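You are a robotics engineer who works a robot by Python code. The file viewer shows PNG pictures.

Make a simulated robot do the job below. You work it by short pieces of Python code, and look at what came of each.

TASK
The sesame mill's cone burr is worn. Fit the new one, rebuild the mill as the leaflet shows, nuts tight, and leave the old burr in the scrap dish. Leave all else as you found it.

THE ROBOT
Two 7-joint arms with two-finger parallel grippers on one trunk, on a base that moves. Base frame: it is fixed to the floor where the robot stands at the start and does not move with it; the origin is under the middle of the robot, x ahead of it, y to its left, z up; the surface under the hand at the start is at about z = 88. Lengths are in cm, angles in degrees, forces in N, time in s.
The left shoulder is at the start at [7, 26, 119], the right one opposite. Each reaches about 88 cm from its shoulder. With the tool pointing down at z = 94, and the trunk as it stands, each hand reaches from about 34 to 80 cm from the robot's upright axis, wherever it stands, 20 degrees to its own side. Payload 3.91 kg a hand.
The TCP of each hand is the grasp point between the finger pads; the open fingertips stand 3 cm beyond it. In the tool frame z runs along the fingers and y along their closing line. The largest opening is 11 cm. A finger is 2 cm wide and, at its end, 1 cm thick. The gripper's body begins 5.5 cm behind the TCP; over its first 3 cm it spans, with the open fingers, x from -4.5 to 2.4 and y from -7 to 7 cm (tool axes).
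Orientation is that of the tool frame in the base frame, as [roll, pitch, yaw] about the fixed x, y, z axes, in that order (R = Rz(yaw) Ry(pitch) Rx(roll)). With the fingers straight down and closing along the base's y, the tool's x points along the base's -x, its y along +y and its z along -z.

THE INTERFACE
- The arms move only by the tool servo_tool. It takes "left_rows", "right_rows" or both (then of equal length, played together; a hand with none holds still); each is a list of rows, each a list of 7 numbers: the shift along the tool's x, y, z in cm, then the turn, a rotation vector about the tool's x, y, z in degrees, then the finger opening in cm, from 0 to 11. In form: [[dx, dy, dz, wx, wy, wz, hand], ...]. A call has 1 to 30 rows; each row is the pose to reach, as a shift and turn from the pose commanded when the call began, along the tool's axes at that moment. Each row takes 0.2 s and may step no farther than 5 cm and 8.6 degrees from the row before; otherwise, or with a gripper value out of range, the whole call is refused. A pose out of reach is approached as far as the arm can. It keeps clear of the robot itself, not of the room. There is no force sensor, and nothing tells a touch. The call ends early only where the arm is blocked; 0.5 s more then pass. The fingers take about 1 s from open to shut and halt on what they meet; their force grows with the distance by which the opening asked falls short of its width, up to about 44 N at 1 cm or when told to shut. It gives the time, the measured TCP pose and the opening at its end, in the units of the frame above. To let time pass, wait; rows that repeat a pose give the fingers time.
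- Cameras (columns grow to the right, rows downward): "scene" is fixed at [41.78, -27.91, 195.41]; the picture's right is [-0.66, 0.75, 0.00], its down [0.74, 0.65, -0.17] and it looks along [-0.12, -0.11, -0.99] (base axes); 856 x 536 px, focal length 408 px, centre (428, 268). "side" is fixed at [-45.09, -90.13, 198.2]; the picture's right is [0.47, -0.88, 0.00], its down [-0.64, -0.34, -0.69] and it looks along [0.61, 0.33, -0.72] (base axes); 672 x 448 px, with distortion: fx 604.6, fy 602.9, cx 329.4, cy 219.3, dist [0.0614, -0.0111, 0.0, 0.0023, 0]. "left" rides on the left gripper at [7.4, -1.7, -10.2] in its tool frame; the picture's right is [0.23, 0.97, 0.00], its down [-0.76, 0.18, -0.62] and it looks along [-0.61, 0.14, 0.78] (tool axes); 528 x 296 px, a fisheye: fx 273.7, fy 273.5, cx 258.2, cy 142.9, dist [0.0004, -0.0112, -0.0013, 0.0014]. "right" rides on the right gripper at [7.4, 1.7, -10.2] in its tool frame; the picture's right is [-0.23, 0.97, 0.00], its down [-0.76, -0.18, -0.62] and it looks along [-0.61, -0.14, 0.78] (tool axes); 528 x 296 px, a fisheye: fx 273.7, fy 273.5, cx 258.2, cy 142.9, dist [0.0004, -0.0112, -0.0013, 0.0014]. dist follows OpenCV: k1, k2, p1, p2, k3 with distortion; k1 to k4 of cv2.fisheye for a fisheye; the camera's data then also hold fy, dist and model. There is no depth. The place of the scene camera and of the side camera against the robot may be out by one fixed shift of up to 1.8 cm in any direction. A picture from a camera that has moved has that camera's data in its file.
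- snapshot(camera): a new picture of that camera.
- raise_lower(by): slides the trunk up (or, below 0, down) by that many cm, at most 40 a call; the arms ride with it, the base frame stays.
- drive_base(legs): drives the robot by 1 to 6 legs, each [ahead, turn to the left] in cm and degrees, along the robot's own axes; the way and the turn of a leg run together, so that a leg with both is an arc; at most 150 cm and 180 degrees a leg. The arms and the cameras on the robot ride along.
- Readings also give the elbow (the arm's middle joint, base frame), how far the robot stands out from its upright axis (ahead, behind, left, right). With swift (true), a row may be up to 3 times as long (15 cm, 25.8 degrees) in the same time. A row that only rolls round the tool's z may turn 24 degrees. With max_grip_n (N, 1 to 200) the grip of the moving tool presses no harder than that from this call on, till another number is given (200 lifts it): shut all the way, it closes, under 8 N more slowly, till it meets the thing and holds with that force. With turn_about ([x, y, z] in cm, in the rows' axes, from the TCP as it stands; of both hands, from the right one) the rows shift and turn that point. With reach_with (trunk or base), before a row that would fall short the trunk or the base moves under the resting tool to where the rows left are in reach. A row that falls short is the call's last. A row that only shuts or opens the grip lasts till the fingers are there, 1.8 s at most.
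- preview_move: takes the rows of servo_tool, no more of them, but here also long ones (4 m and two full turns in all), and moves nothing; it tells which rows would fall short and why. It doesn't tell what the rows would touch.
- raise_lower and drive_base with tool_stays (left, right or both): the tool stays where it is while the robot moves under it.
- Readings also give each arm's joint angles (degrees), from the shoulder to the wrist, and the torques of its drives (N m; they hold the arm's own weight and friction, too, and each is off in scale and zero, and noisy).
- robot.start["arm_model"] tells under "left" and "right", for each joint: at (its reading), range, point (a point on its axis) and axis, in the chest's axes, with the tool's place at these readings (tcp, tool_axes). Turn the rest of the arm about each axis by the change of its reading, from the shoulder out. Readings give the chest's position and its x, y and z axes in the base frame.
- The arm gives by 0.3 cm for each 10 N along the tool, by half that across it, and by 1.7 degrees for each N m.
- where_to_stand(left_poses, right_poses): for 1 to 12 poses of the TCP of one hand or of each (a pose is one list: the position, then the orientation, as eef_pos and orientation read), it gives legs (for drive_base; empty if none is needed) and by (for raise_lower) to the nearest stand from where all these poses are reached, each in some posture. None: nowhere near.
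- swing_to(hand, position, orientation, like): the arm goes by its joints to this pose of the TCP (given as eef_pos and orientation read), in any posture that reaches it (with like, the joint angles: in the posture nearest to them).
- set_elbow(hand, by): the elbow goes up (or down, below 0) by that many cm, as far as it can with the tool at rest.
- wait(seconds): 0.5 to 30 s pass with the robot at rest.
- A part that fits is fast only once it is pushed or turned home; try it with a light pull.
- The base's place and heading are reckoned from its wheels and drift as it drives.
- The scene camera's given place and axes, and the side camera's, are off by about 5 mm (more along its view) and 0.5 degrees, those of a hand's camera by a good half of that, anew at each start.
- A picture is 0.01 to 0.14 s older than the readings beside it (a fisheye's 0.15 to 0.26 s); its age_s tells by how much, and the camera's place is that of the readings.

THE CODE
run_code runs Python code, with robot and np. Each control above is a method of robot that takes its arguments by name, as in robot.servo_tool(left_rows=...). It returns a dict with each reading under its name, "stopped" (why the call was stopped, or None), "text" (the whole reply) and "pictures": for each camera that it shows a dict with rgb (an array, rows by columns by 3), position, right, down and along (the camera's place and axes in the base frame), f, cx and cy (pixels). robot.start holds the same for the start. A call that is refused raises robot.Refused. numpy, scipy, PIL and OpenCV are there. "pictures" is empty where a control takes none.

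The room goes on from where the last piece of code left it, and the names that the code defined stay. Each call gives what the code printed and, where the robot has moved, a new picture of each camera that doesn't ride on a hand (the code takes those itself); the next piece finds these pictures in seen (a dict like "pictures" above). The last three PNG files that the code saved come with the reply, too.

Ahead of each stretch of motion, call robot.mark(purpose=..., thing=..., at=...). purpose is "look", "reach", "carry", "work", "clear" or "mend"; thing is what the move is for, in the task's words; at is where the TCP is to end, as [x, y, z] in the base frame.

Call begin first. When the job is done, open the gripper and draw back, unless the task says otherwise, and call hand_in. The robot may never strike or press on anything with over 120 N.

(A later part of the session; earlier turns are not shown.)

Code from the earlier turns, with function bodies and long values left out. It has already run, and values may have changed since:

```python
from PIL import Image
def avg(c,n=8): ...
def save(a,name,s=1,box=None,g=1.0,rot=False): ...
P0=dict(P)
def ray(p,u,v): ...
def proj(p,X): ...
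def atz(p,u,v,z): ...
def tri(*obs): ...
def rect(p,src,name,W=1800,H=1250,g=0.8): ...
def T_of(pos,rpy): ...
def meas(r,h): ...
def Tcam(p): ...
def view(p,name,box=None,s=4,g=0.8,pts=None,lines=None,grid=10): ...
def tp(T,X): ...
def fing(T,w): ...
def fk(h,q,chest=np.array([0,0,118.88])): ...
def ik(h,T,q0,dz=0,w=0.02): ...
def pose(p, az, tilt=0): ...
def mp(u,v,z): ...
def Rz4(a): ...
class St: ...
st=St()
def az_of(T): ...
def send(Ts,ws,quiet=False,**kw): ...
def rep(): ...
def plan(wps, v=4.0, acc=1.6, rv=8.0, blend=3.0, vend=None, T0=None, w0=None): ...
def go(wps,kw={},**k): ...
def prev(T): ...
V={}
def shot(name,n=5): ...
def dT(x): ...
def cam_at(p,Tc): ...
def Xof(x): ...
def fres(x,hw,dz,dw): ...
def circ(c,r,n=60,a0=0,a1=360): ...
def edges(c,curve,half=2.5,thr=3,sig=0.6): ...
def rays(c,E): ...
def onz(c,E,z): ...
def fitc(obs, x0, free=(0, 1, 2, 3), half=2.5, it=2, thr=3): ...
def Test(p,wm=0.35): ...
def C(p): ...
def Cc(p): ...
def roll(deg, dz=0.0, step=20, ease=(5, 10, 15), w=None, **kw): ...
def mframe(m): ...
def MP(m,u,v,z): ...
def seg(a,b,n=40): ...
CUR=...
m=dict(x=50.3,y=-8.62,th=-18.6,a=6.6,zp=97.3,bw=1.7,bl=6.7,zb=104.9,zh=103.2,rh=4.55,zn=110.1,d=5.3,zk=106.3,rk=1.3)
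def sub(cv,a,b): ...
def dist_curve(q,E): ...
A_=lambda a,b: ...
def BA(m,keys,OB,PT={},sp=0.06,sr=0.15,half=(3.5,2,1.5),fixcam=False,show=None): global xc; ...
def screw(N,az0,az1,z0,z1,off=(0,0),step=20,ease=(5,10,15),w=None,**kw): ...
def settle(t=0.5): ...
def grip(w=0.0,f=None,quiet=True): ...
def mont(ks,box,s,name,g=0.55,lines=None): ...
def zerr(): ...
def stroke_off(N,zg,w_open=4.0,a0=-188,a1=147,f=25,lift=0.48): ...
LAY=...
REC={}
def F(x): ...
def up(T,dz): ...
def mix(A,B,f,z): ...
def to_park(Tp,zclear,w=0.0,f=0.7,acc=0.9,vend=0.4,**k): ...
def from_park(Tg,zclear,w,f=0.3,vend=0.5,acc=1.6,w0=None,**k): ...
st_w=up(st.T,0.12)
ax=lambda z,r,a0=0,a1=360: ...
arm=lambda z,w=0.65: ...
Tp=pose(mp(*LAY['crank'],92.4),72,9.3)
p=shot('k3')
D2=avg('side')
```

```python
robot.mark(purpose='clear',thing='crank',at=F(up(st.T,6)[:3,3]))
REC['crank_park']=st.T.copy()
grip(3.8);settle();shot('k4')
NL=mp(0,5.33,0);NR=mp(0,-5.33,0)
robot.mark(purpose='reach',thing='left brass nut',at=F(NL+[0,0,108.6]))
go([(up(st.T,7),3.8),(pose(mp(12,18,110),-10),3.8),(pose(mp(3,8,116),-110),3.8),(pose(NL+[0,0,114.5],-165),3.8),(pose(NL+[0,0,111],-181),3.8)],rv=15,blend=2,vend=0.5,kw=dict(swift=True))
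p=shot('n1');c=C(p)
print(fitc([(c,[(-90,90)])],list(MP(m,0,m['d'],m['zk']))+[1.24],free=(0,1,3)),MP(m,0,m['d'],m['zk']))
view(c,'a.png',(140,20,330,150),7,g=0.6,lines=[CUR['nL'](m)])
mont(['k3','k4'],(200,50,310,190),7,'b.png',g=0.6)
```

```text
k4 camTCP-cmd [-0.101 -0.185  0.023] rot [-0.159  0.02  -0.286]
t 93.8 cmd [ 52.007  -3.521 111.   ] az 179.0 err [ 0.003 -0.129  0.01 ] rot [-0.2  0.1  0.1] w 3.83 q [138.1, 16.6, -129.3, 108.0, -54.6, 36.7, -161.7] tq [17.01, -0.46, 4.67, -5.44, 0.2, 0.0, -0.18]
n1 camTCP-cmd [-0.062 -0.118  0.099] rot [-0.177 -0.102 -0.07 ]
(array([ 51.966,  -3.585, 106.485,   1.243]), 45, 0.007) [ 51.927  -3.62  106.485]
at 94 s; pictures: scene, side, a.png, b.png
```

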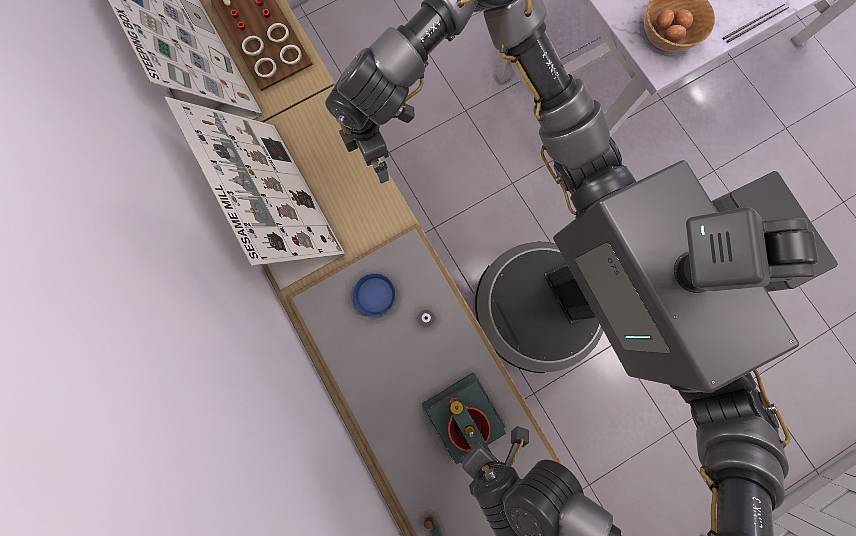

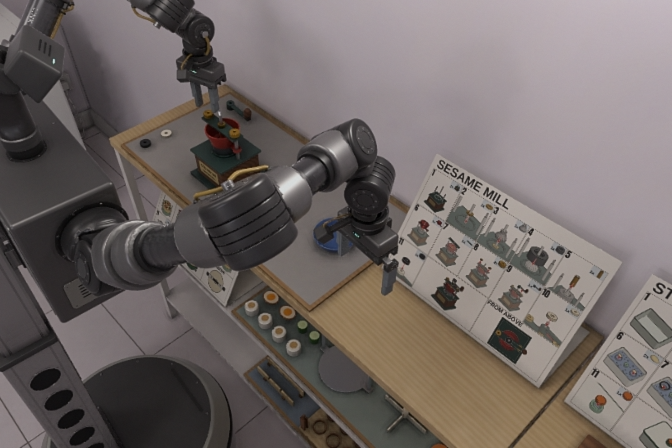

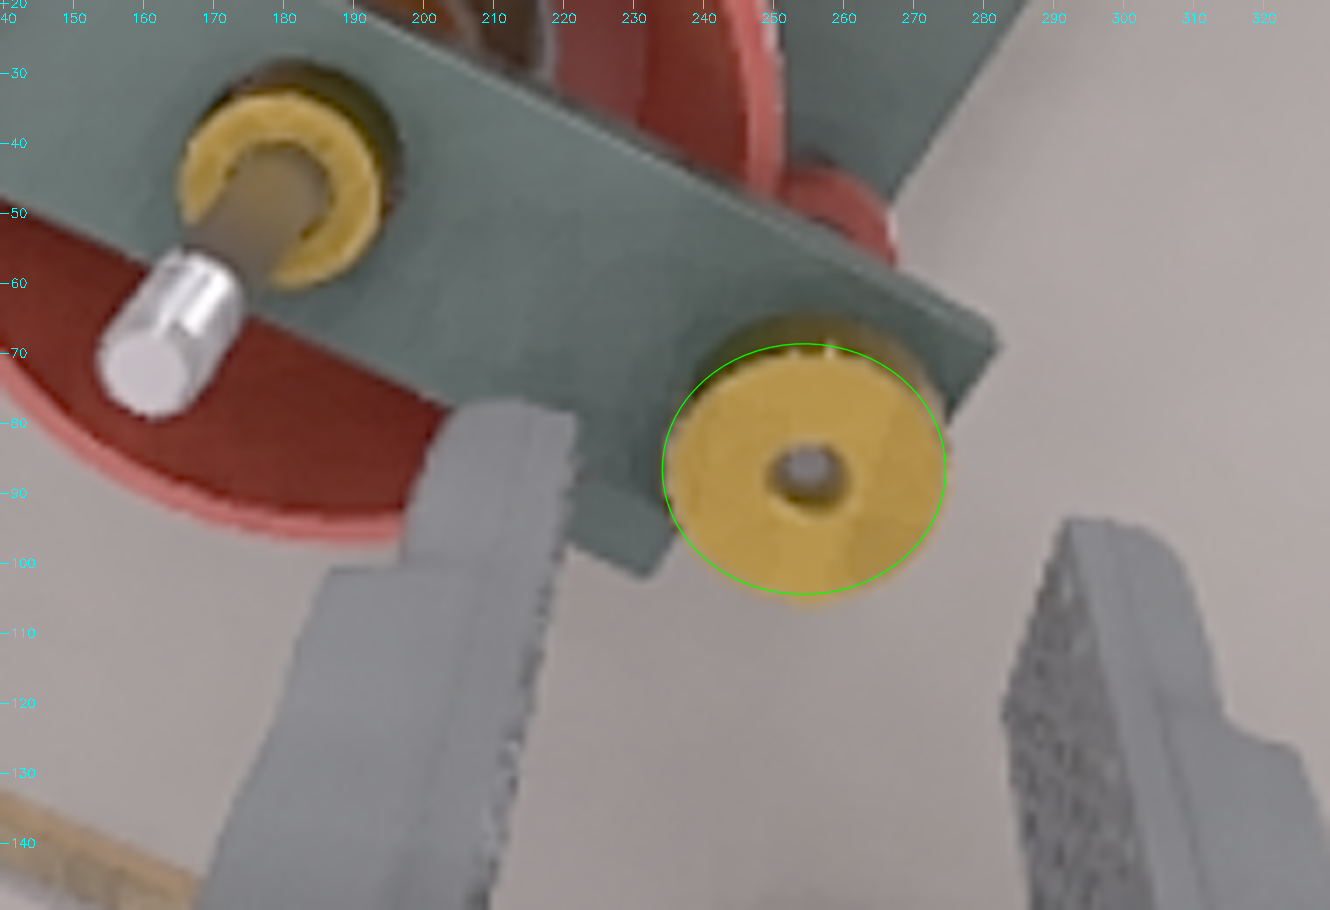

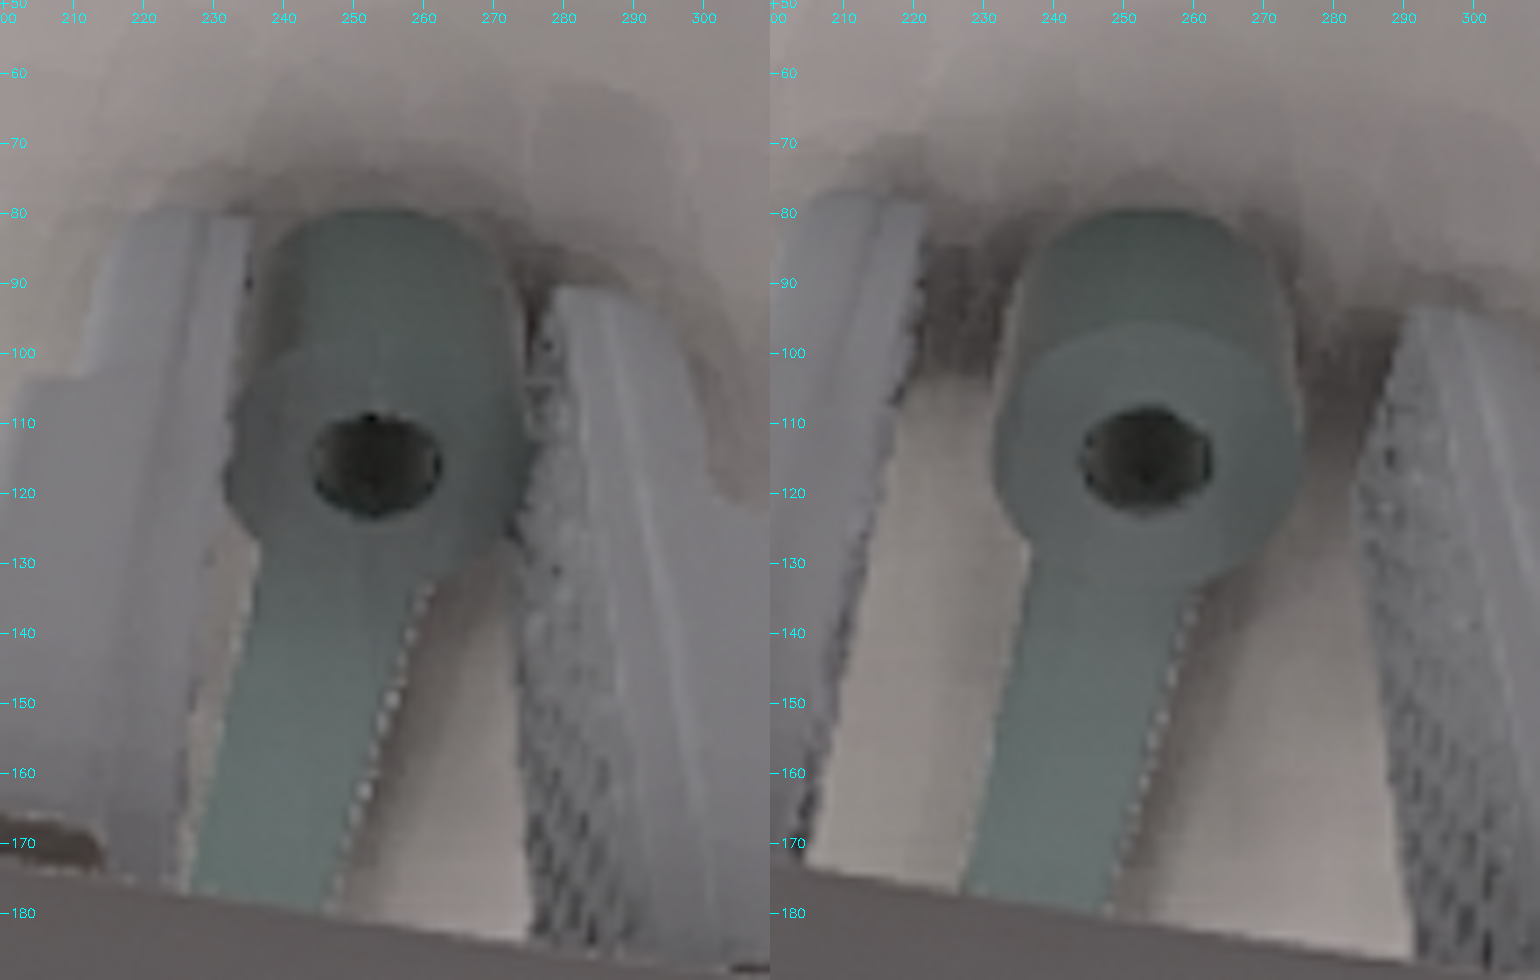

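```python
NL=np.array([52.03,-3.51,0])
go([(pose(NL+[0,0,108.6],-184),3.8)],acc=0.8,vend=0.4)
grip(0,30,False);shot('n2')
robot.mark(purpose='work',thing='left brass nut: unscrew',at=F(NL+[0,0,109.2]))
screw(NL,-184,149,108.6,108.95,step=22,ease=(4,8,14))
print(zerr());shot('n3')
mont(['n2','n3'],(200,40,310,150),7,'a.png',g=0.7)
S2=avg('scene')
a=np.hstack([view(P0['scene'],None,(405,360,525,480),6),view(S2,None,(405,360,525,480),6)]);Image.fromarray(a).save('b.png')
```

```text
t 95.2 cmd [ 52.03  -3.51 108.6 ] az 176.0 err [-0.07 -0.08 -0.1 ] rot [-0.2 -0.1 -0.1] w 3.83 q [135.5, 16.7, -129.9, 109.4, -53.4, 33.2, -163.3] tq [17.16, -0.38, 5.43, -4.81, 0.13, -0.07, -0.12]
t 96.5 cmd [ 52.03  -3.51 108.6 ] az 176.0 err [-0.05 -0.05 -0.11] rot [-0.3  0.  -0.1] w 2.35 q [135.5, 16.7, -129.9, 109.4, -53.5, 33.2, -163.3] tq [18.8, -0.43, 5.68, -6.09, 0.07, -0.03, -0.16]
n2 camTCP-cmd [-0.07  -0.146 -0.005] rot [-0.277 -0.123 -0.281]
t 100.7 cmd [ 52.03  -3.51 108.95] az 149.0 err [ 0.02  0.06 -0.33] rot [-0.1  0.3  0.1] w 2.29 q [127.0, 21.4, -114.7, 107.7, -70.1, 29.8, 165.4] tq [22.77, 1.11, 9.07, -6.78, -0.05, -0.62, -0.14]
-0.20230855008315984
n3 camTCP-cmd [-0.196 -0.007 -0.175] rot [0.018 0.344 0.011]
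at 101 s; pictures: scene, side, a.png, b.png
```

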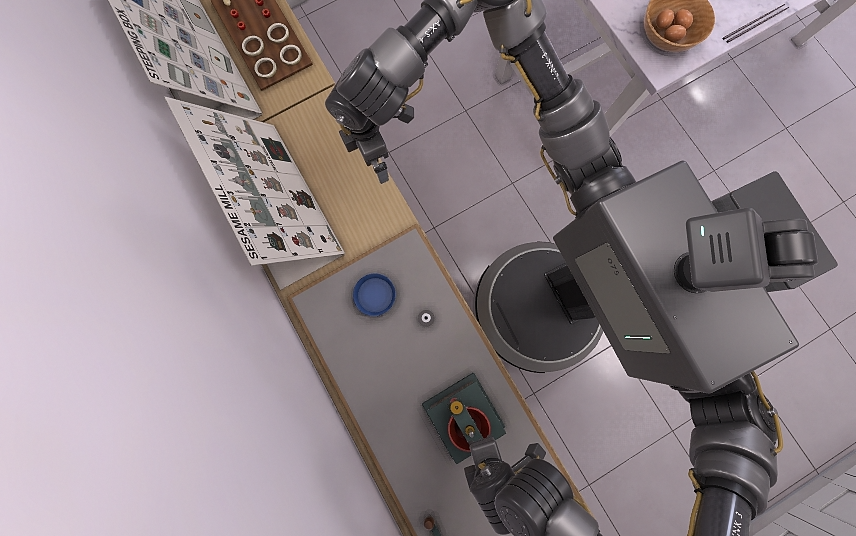

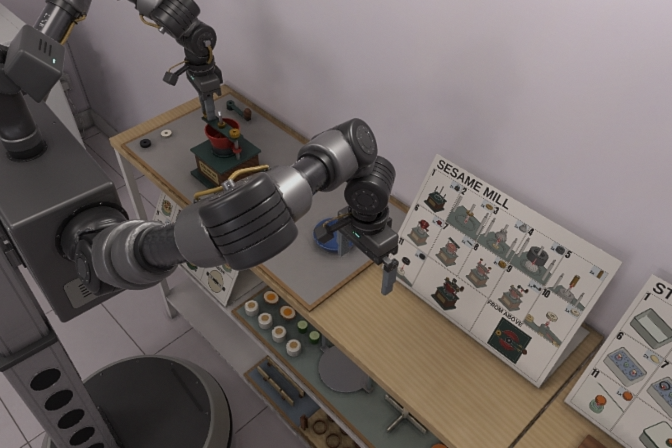

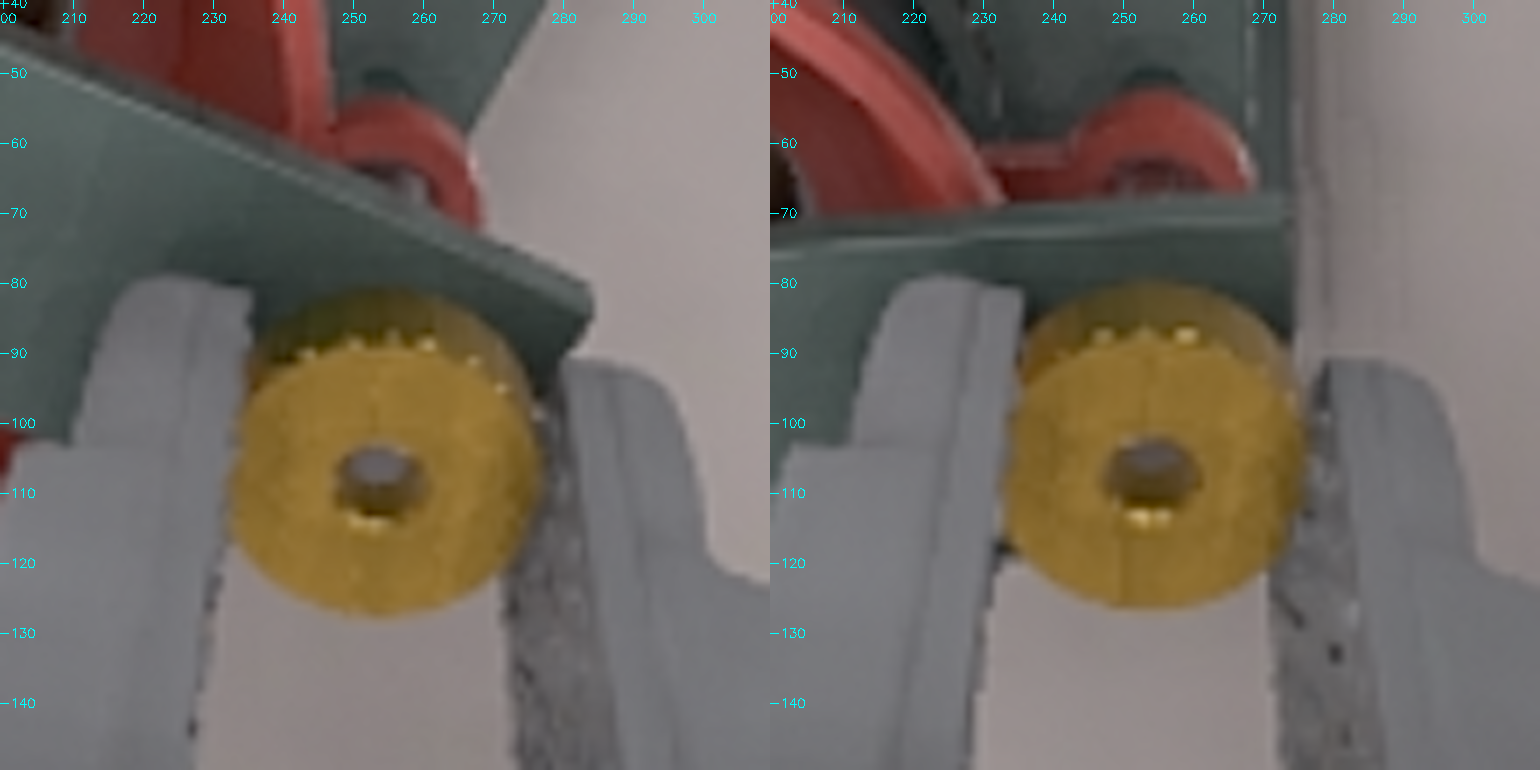

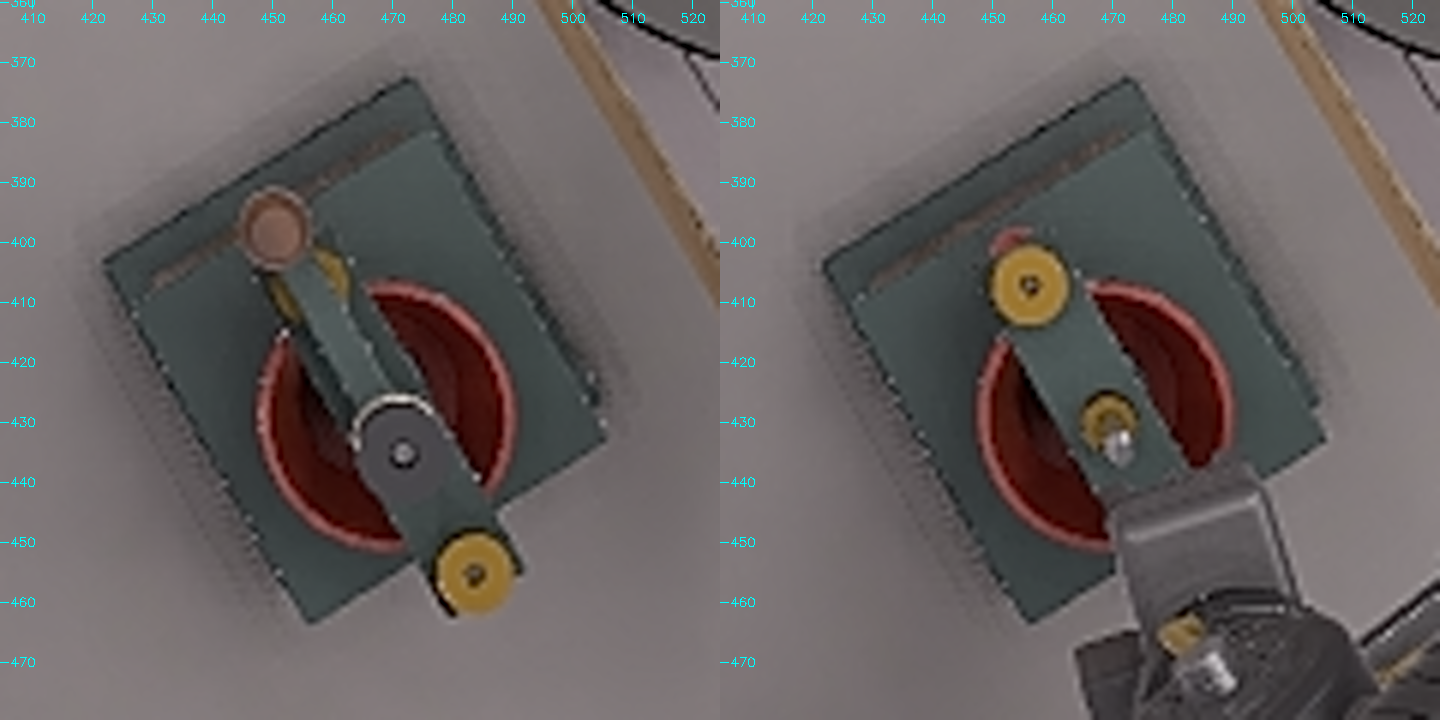

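```python
zg=108.6;ks=['n3']
for i in range(4):
    zg+=0.095
    e=stroke_off(NL,zg,w_open=3.5,a0=-184,a1=149,lift=0.47);shot('nl%d'%i);ks.append('nl%d'%i)
    if e>-0.16: break
mont(ks,(225,60,285,140),6,'a.png',g=0.7);print(i,zg)
```

```text
t 111.6 cmd [ 52.03   -3.51  109.165] az 149.0 err [ 0.    -0.01  -0.275] rot [-0.  -0.1 -0.1] w 2.3 q [126.8, 21.7, -114.0, 107.9, -70.6, 29.5, 165.6] tq [22.78, 0.35, 8.67, -5.77, 0.07, -0.45, -0.15]
zerr -0.2082748852029539
nl0 camTCP-cmd [-0.204 -0.041 -0.242] rot [ 0.064  0.116 -0.254]
t 121.8 cmd [ 52.03  -3.51 109.26] az 149.0 err [-0.19  0.08 -0.31] rot [-0.1  0.2  0.1] w 2.29 q [125.8, 22.0, -112.3, 107.6, -72.5, 29.3, 165.0] tq [23.03, 1.07, 9.48, -7.02, 0.14, -1.01, -0.1]
zerr -0.2918151503351538
nl1 camTCP-cmd [-0.17  -0.052 -0.374] rot [ 0.119  0.229 -0.155]
t 132.6 cmd [ 52.03   -3.51  109.355] az 149.0 err [-0.1   -0.03  -0.325] rot [ 0.   0.2 -0.1] w 2.31 q [127.3, 21.5, -114.6, 107.6, -70.2, 30.1, 165.3] tq [21.66, 0.37, 8.28, -6.26, -0.11, -0.38, -0.14]
zerr -0.2844123181277496
nl2 camTCP-cmd [-0.064 -0.    -0.344] rot [ 0.029  0.213 -0.069]
t 142.7 cmd [ 52.03  -3.51 109.45] az 149.0 err [ 0.   -0.05 -0.07] rot [-0.3  0.1  0. ] w 2.38 q [127.2, 21.4, -113.5, 106.9, -71.8, 30.4, 164.8] tq [18.14, -1.12, 6.35, -4.53, 0.07, 0.06, -0.2]
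zerr 0.024702530718187177
nl3 camTCP-cmd [-0.151 -0.043  0.019] rot [-0.252  0.141 -0.235]
3 108.97999999999999
at 143 s; pictures: scene, side, a.png
```

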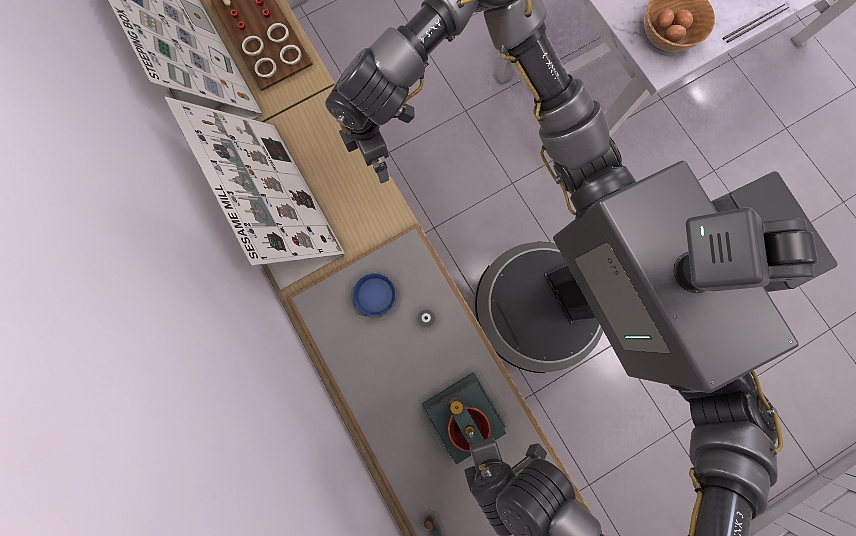

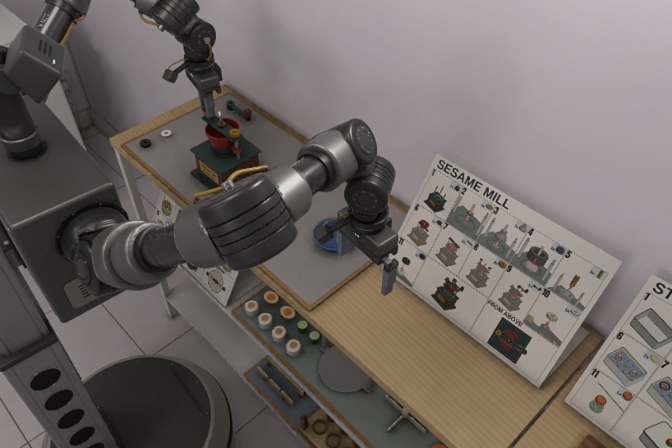

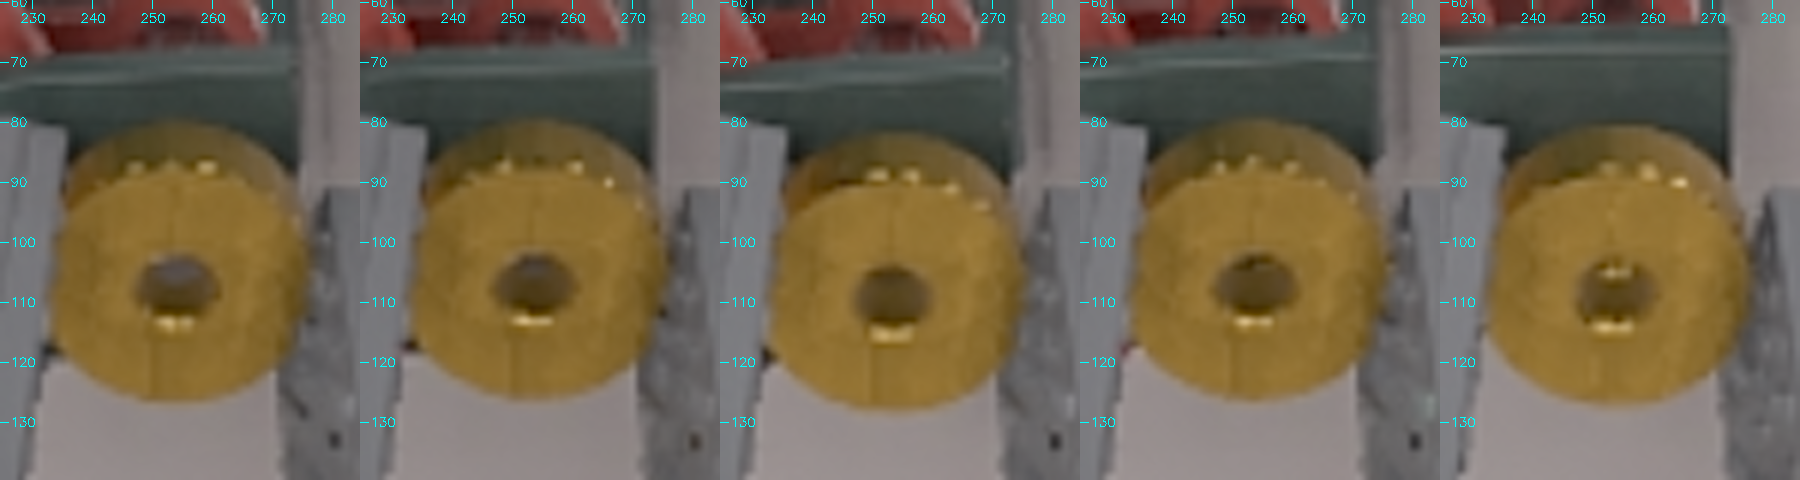

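```python
REC['nL_on']=st.T.copy()
Tp=pose(mp(*LAY['nL'],92.0),149)
robot.mark(purpose='carry',thing='left brass nut',at=F(Tp[:3,3]))
to_park(Tp,113.5)
print(zerr());p=shot('n4');mont(['nl3','n4'],(200,50,310,150),7,'a.png',g=0.7)
```

```text
t 146.8 cmd [69.795 14.01  92.   ] az 149.0 err [-0.045  0.01   0.05 ] rot [-0.2 -0.   0.1] w 2.38 q [107.0, 37.8, -126.7, 78.9, -66.9, 17.8, 121.9] tq [19.84, -2.38, 6.05, -3.31, 0.11, -0.12, -0.17]
0.1619260456173066
n4 camTCP-cmd [-0.107 -0.041  0.174] rot [-0.239 -0.046 -0.01 ]
at 147 s; pictures: scene, side, a.png
```

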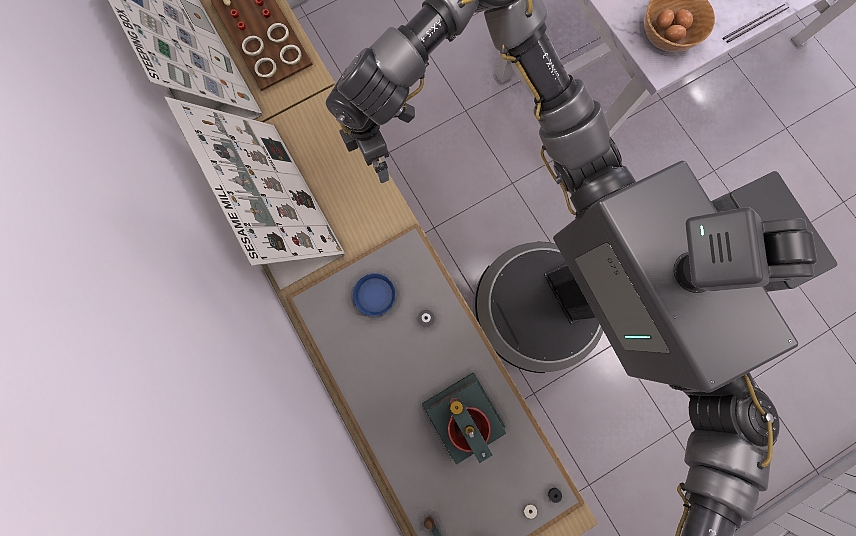

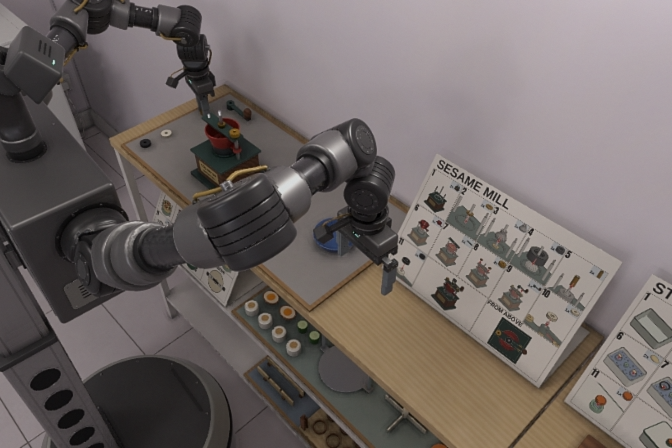

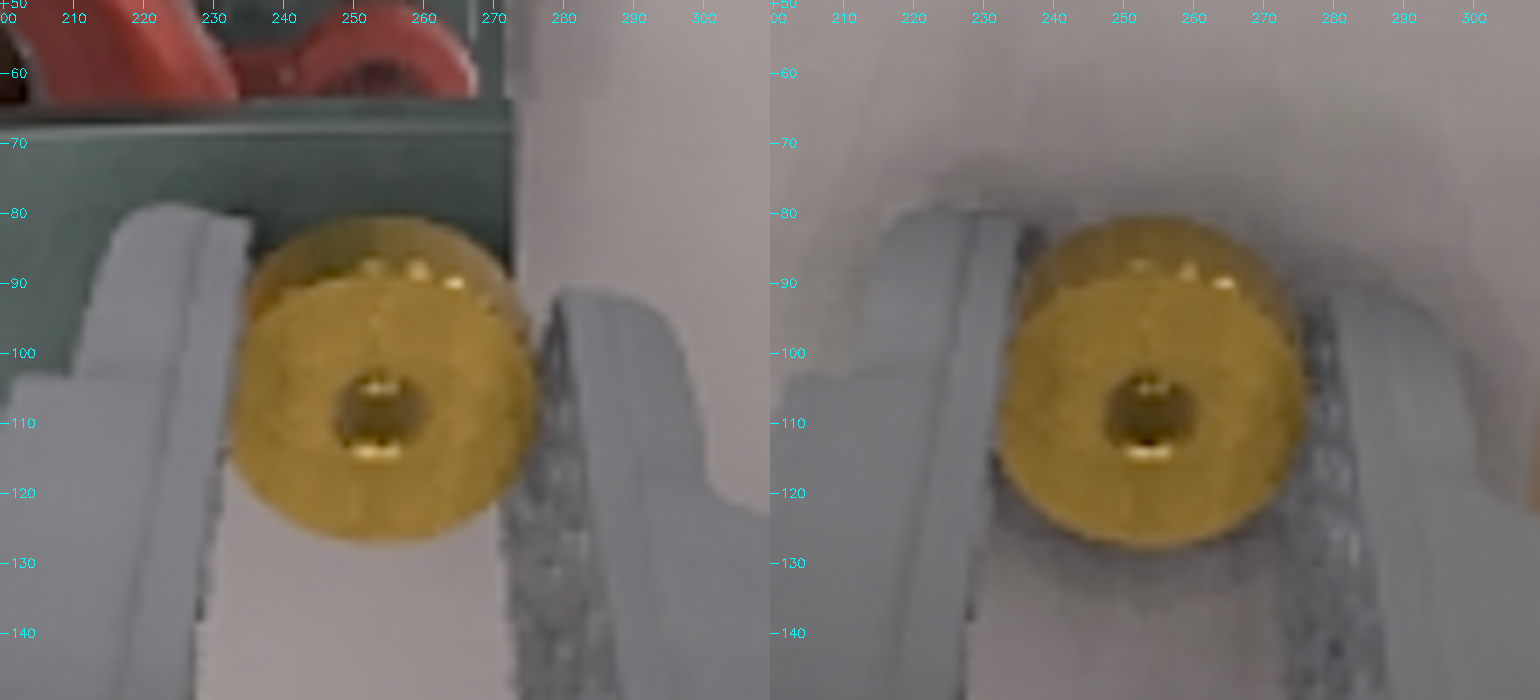

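```python
robot.mark(purpose='clear',thing='left brass nut',at=F(up(st.T,6)[:3,3]))
REC['nL_park']=up(st.T,0.08)
grip(3.8)
NR=np.array([48.70,-13.66,0])
robot.mark(purpose='reach',thing='right brass nut',at=F(NR+[0,0,108.6]))
go([(up(st.T,6),3.8),(pose(mp(8,20,110),50),3.8),(pose(mp(3,8,117),-60),3.8),(pose(NR+[0,0,117],-160),3.8),(pose(NR+[0,0,111],-185),3.8)],rv=16,blend=2,vend=0.5,kw=dict(swift=True))
p=shot('r1');c=C(p)
CUR['nR']=lambda m:circ(MP(m,0,-m['d'],m['zk']),m['rk'],73)
print(fitc([(c,[(-90,90)])],list(MP(m,0,-m['d'],m['zk']))+[1.24],free=(0,1,3)),MP(m,0,-m['d'],m['zk']))
view(c,'a.png',(190,20,400,170),7,g=0.6,lines=[CUR['nR'](m)])
```

```text
t 153.5 cmd [ 48.7  -13.66 111.  ] az 175.0 err [ 0.03 -0.13  0.  ] rot [-0.1 -0.1  0.1] w 3.77 q [139.8, 0.1, -133.3, 99.4, -40.3, 42.8, -153.6] tq [17.31, 4.55, 3.97, -5.82, 0.13, -0.05, -0.13]
r1 camTCP-cmd [-0.114 -0.006 -0.083] rot [-0.148 -0.174  0.139]
(array([ 48.576, -13.79 , 106.485,   1.257]), 45, 0.013) [ 48.604 -13.753 106.485]
at 154 s; pictures: scene, side, a.png
```

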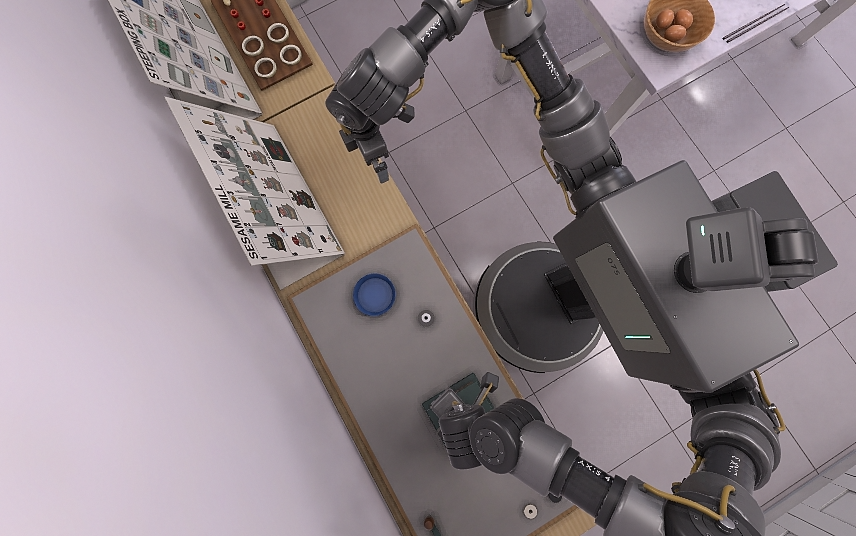

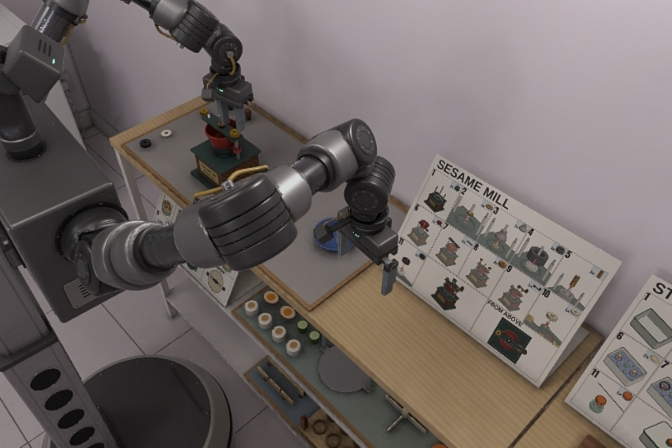

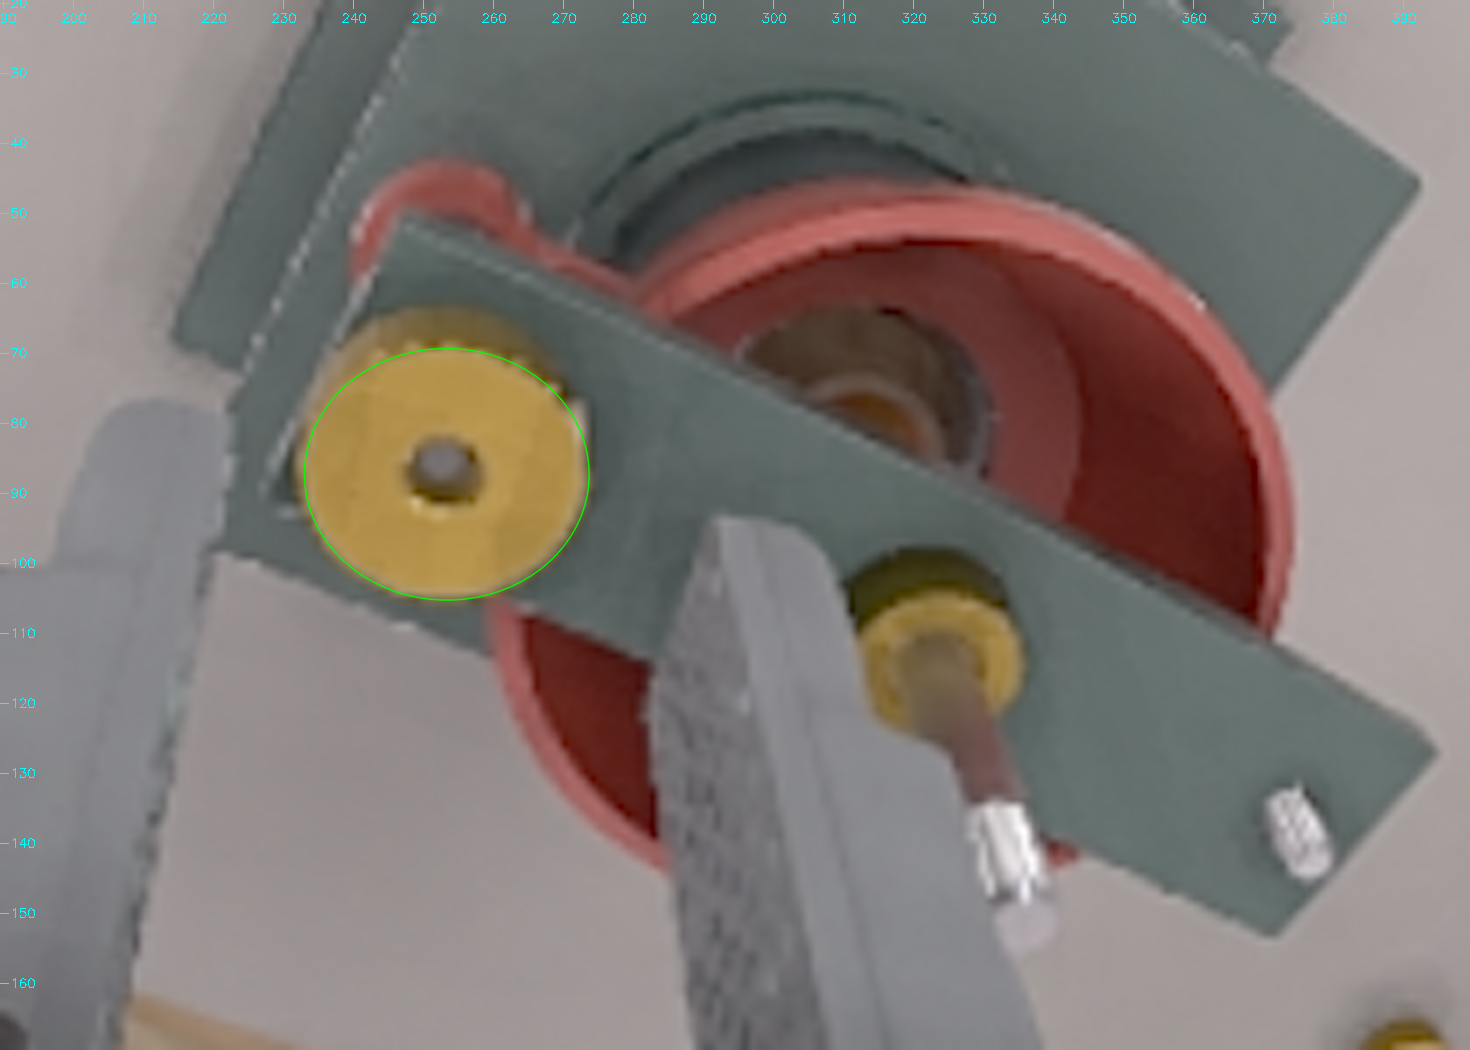

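```python
NR=np.array([48.68,-13.69,0])
go([(pose(NR+[0,0,108.6],-191),3.8)],acc=0.8,vend=0.4)
grip(0,30,False);shot('r2')
robot.mark(purpose='work',thing='right brass nut: unscrew',at=F(NR+[0,0,109.4]))
screw(NR,-191,143,108.6,108.95,step=22,ease=(4,8,14))
print(zerr());shot('r3')
zg=108.6;ks=['r2']
for i in range(4):
    zg+=0.095
    e=stroke_off(NR,zg,w_open=3.5,a0=-191,a1=143,lift=0.47 if i>=2 else 0.3);shot('nr%d'%i);ks.append('nr%d'%i)
    if i>=2 and e>-0.16: break
mont(ks,(225,60,285,140),6,'a.png',g=0.7);print(i,zg)
```

```text
t 154.9 cmd [ 48.68 -13.69 108.6 ] az 169.0 err [-0.03 -0.05 -0.18] rot [-0.4   -0.201  0.199] w 3.77 q [137.7, -0.5, -134.4, 100.7, -38.6, 39.7, -158.3] tq [17.53, 4.72, 3.75, -5.73, 0.13, -0.05, -0.16]
t 156.3 cmd [ 48.68 -13.69 108.6 ] az 169.0 err [-0.07 -0.2  -0.19] rot [-0.3   -0.201  0.199] w 2.39 q [137.6, -0.5, -134.4, 100.7, -38.6, 39.6, -158.3] tq [18.92, 4.74, 2.95, -5.72, -0.51, 0.13, -0.15]
r2 camTCP-cmd [-0.107 -0.141 -0.191] rot [-0.214 -0.095  0.089]
t 160.5 cmd [ 48.68 -13.69 108.95] az 143.0 err [-0.11 -0.1  -0.46] rot [-0.   0.1  0.3] w 2.39 q [123.7, 6.8, -110.2, 96.6, -70.5, 31.6, 164.5] tq [23.25, 4.33, 6.99, -5.96, -0.53, -0.19, -0.12]
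-0.32501498325187583
r3 camTCP-cmd [-0.08   0.003 -0.29 ] rot [-0.13   0.267  0.16 ]
t 170.5 cmd [ 48.68  -13.69  108.995] az 143.0 err [-0.03  -0.06  -0.365] rot [ 0.   0.1 -0.1] w 2.37 q [124.3, 6.8, -110.7, 96.6, -69.9, 32.1, 164.9] tq [21.78, 3.4, 7.15, -4.9, -0.23, 0.12, -0.08]
zerr -0.21539775723309162
nr0 camTCP-cmd [-0.076 -0.238 -0.166] rot [-0.031  0.009 -0.185]
t 180.6 cmd [ 48.68 -13.69 109.09] az 143.0 err [-0.09 -0.02 -0.23] rot [-0.   0.1  0.1] w 2.31 q [123.0, 7.1, -108.5, 96.1, -72.6, 31.2, 163.8] tq [21.77, 3.79, 7.97, -6.15, 0.05, -0.4, -0.09]
zerr -0.16522353110632082
nr1 camTCP-cmd [-0.169 -0.134 -0.2  ] rot [0.043 0.079 0.095]
t 190.7 cmd [ 48.68  -13.69  109.355] az 143.0 err [-0.05  -0.01  -0.395] rot [ 0.101  0.3   -0.2  ] w 2.34 q [123.8, 7.1, -109.4, 96.4, -71.3, 31.8, 164.5] tq [22.5, 5.22, 7.4, -5.75, -0.67, -0.22, -0.09]
zerr -0.34008758478204015
nr2 camTCP-cmd [-0.115 -0.061 -0.385] rot [ 0.132  0.126 -0.257]
t 201.2 cmd [ 48.68 -13.69 109.45] az 143.0 err [-0.09 -0.11 -0.2 ] rot [-0.1  0.1 -0.2] w 2.39 q [124.8, 6.8, -110.7, 96.2, -70.1, 32.8, 164.6] tq [19.02, 3.28, 6.19, -4.7, -0.08, 0.06, -0.2]
zerr -0.17704326899585965
nr3 camTCP-cmd [-0.063 -0.091 -0.254] rot [ 0.074  0.097 -0.292]
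3 108.97999999999999
at 201 s; pictures: scene, side, a.png
```

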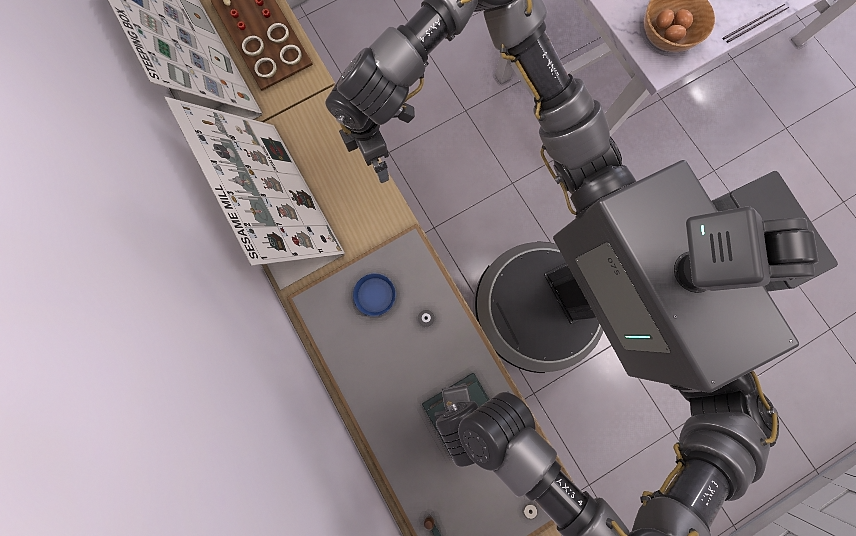

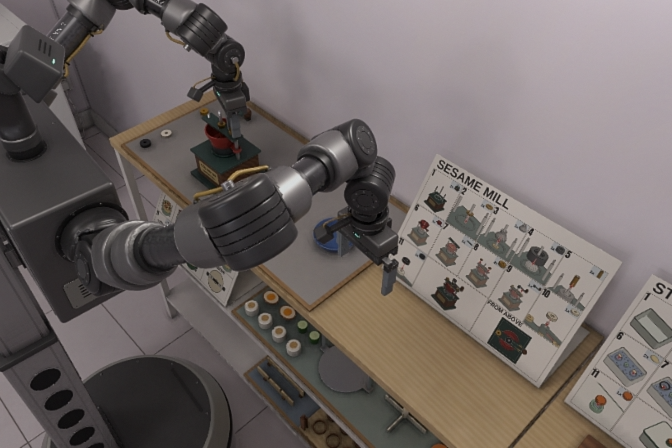

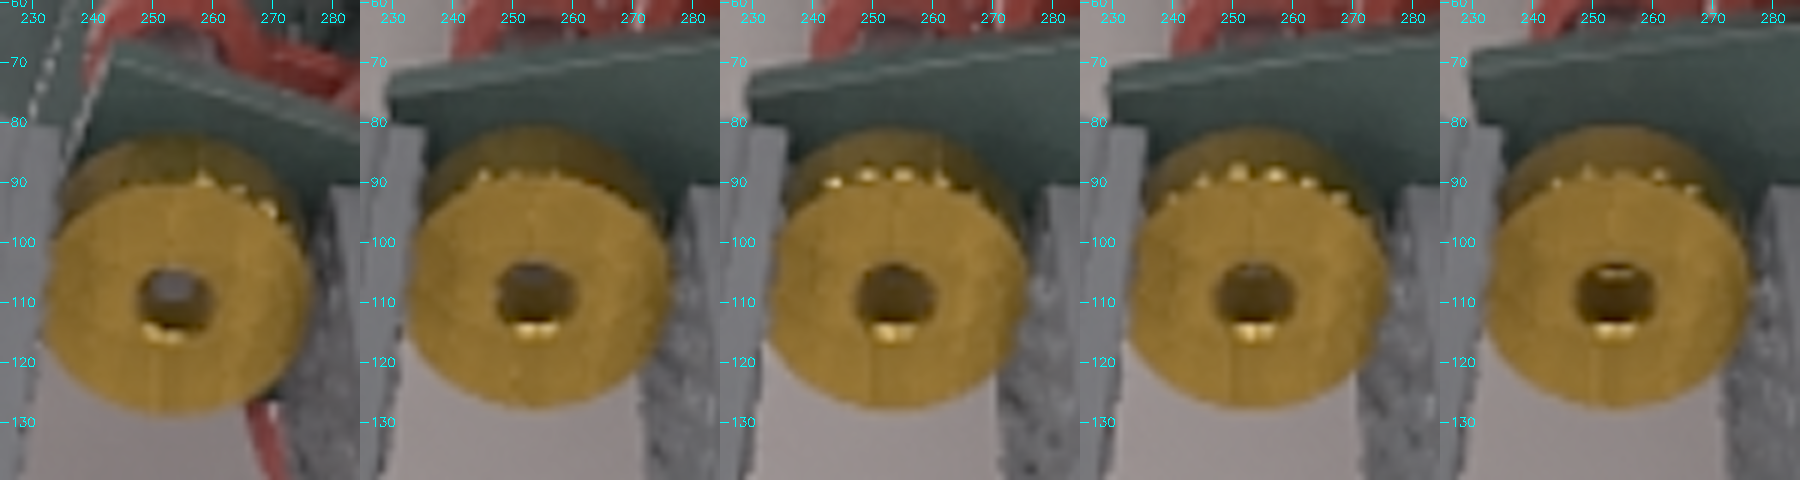

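```python
REC['nR_on']=st.T.copy()
Tp=pose(mp(*LAY['nR'],92.05),120);print(prev(Tp))
def armclear(T):
    q,e,el=ik('left',Rz4(22.7)@T,np.array(st.r['left_joint angles']),0);pts=tp(Rz4(-22.7),fk('left',q)[1])
    A=np.vstack([seg(pts[i],pts[i+1],20) for i in (2,3,4,5)]);B=np.vstack([seg(mp(0,0,98),mp(0,0,110)),seg(mp(0,-6.5,106),mp(0,6.5,106))])
    return q.round(0),round(e,2),np.linalg.norm(A[:,None]-B[None],axis=2).min().round(1)
print(armclear(Tp))
robot.mark(purpose='carry',thing='right brass nut',at=F(Tp[:3,3]))
to_park(Tp,113.0,f=0.85)
print(zerr());p=shot('r4');mont(['nr3','r4'],(200,50,310,150),7,'a.png',g=0.7)
view(p,'b.png',s=2.5,grid=20)
```

```text
every row is in reach
(array([ 107.,  -11., -114.,   94.,  -61.,   15.,  159.]), np.float64(0.0), np.float64(12.6))
t 205.0 cmd [ 38.449 -22.595  92.05 ] az 120.0 err [ 0.021 -0.015 -0.03 ] rot [-0.2 -0.1  0.2] w 2.38 q [107.0, -11.6, -113.8, 94.2, -61.9, 14.5, 158.3] tq [16.83, 2.91, 5.66, -2.72, 0.42, -0.25, -0.16]
0.04863497400563688
r4 camTCP-cmd [-0.108 -0.047  0.027] rot [-0.216 -0.157 -0.018]
at 205 s; pictures: scene, side, a.png, b.png
```

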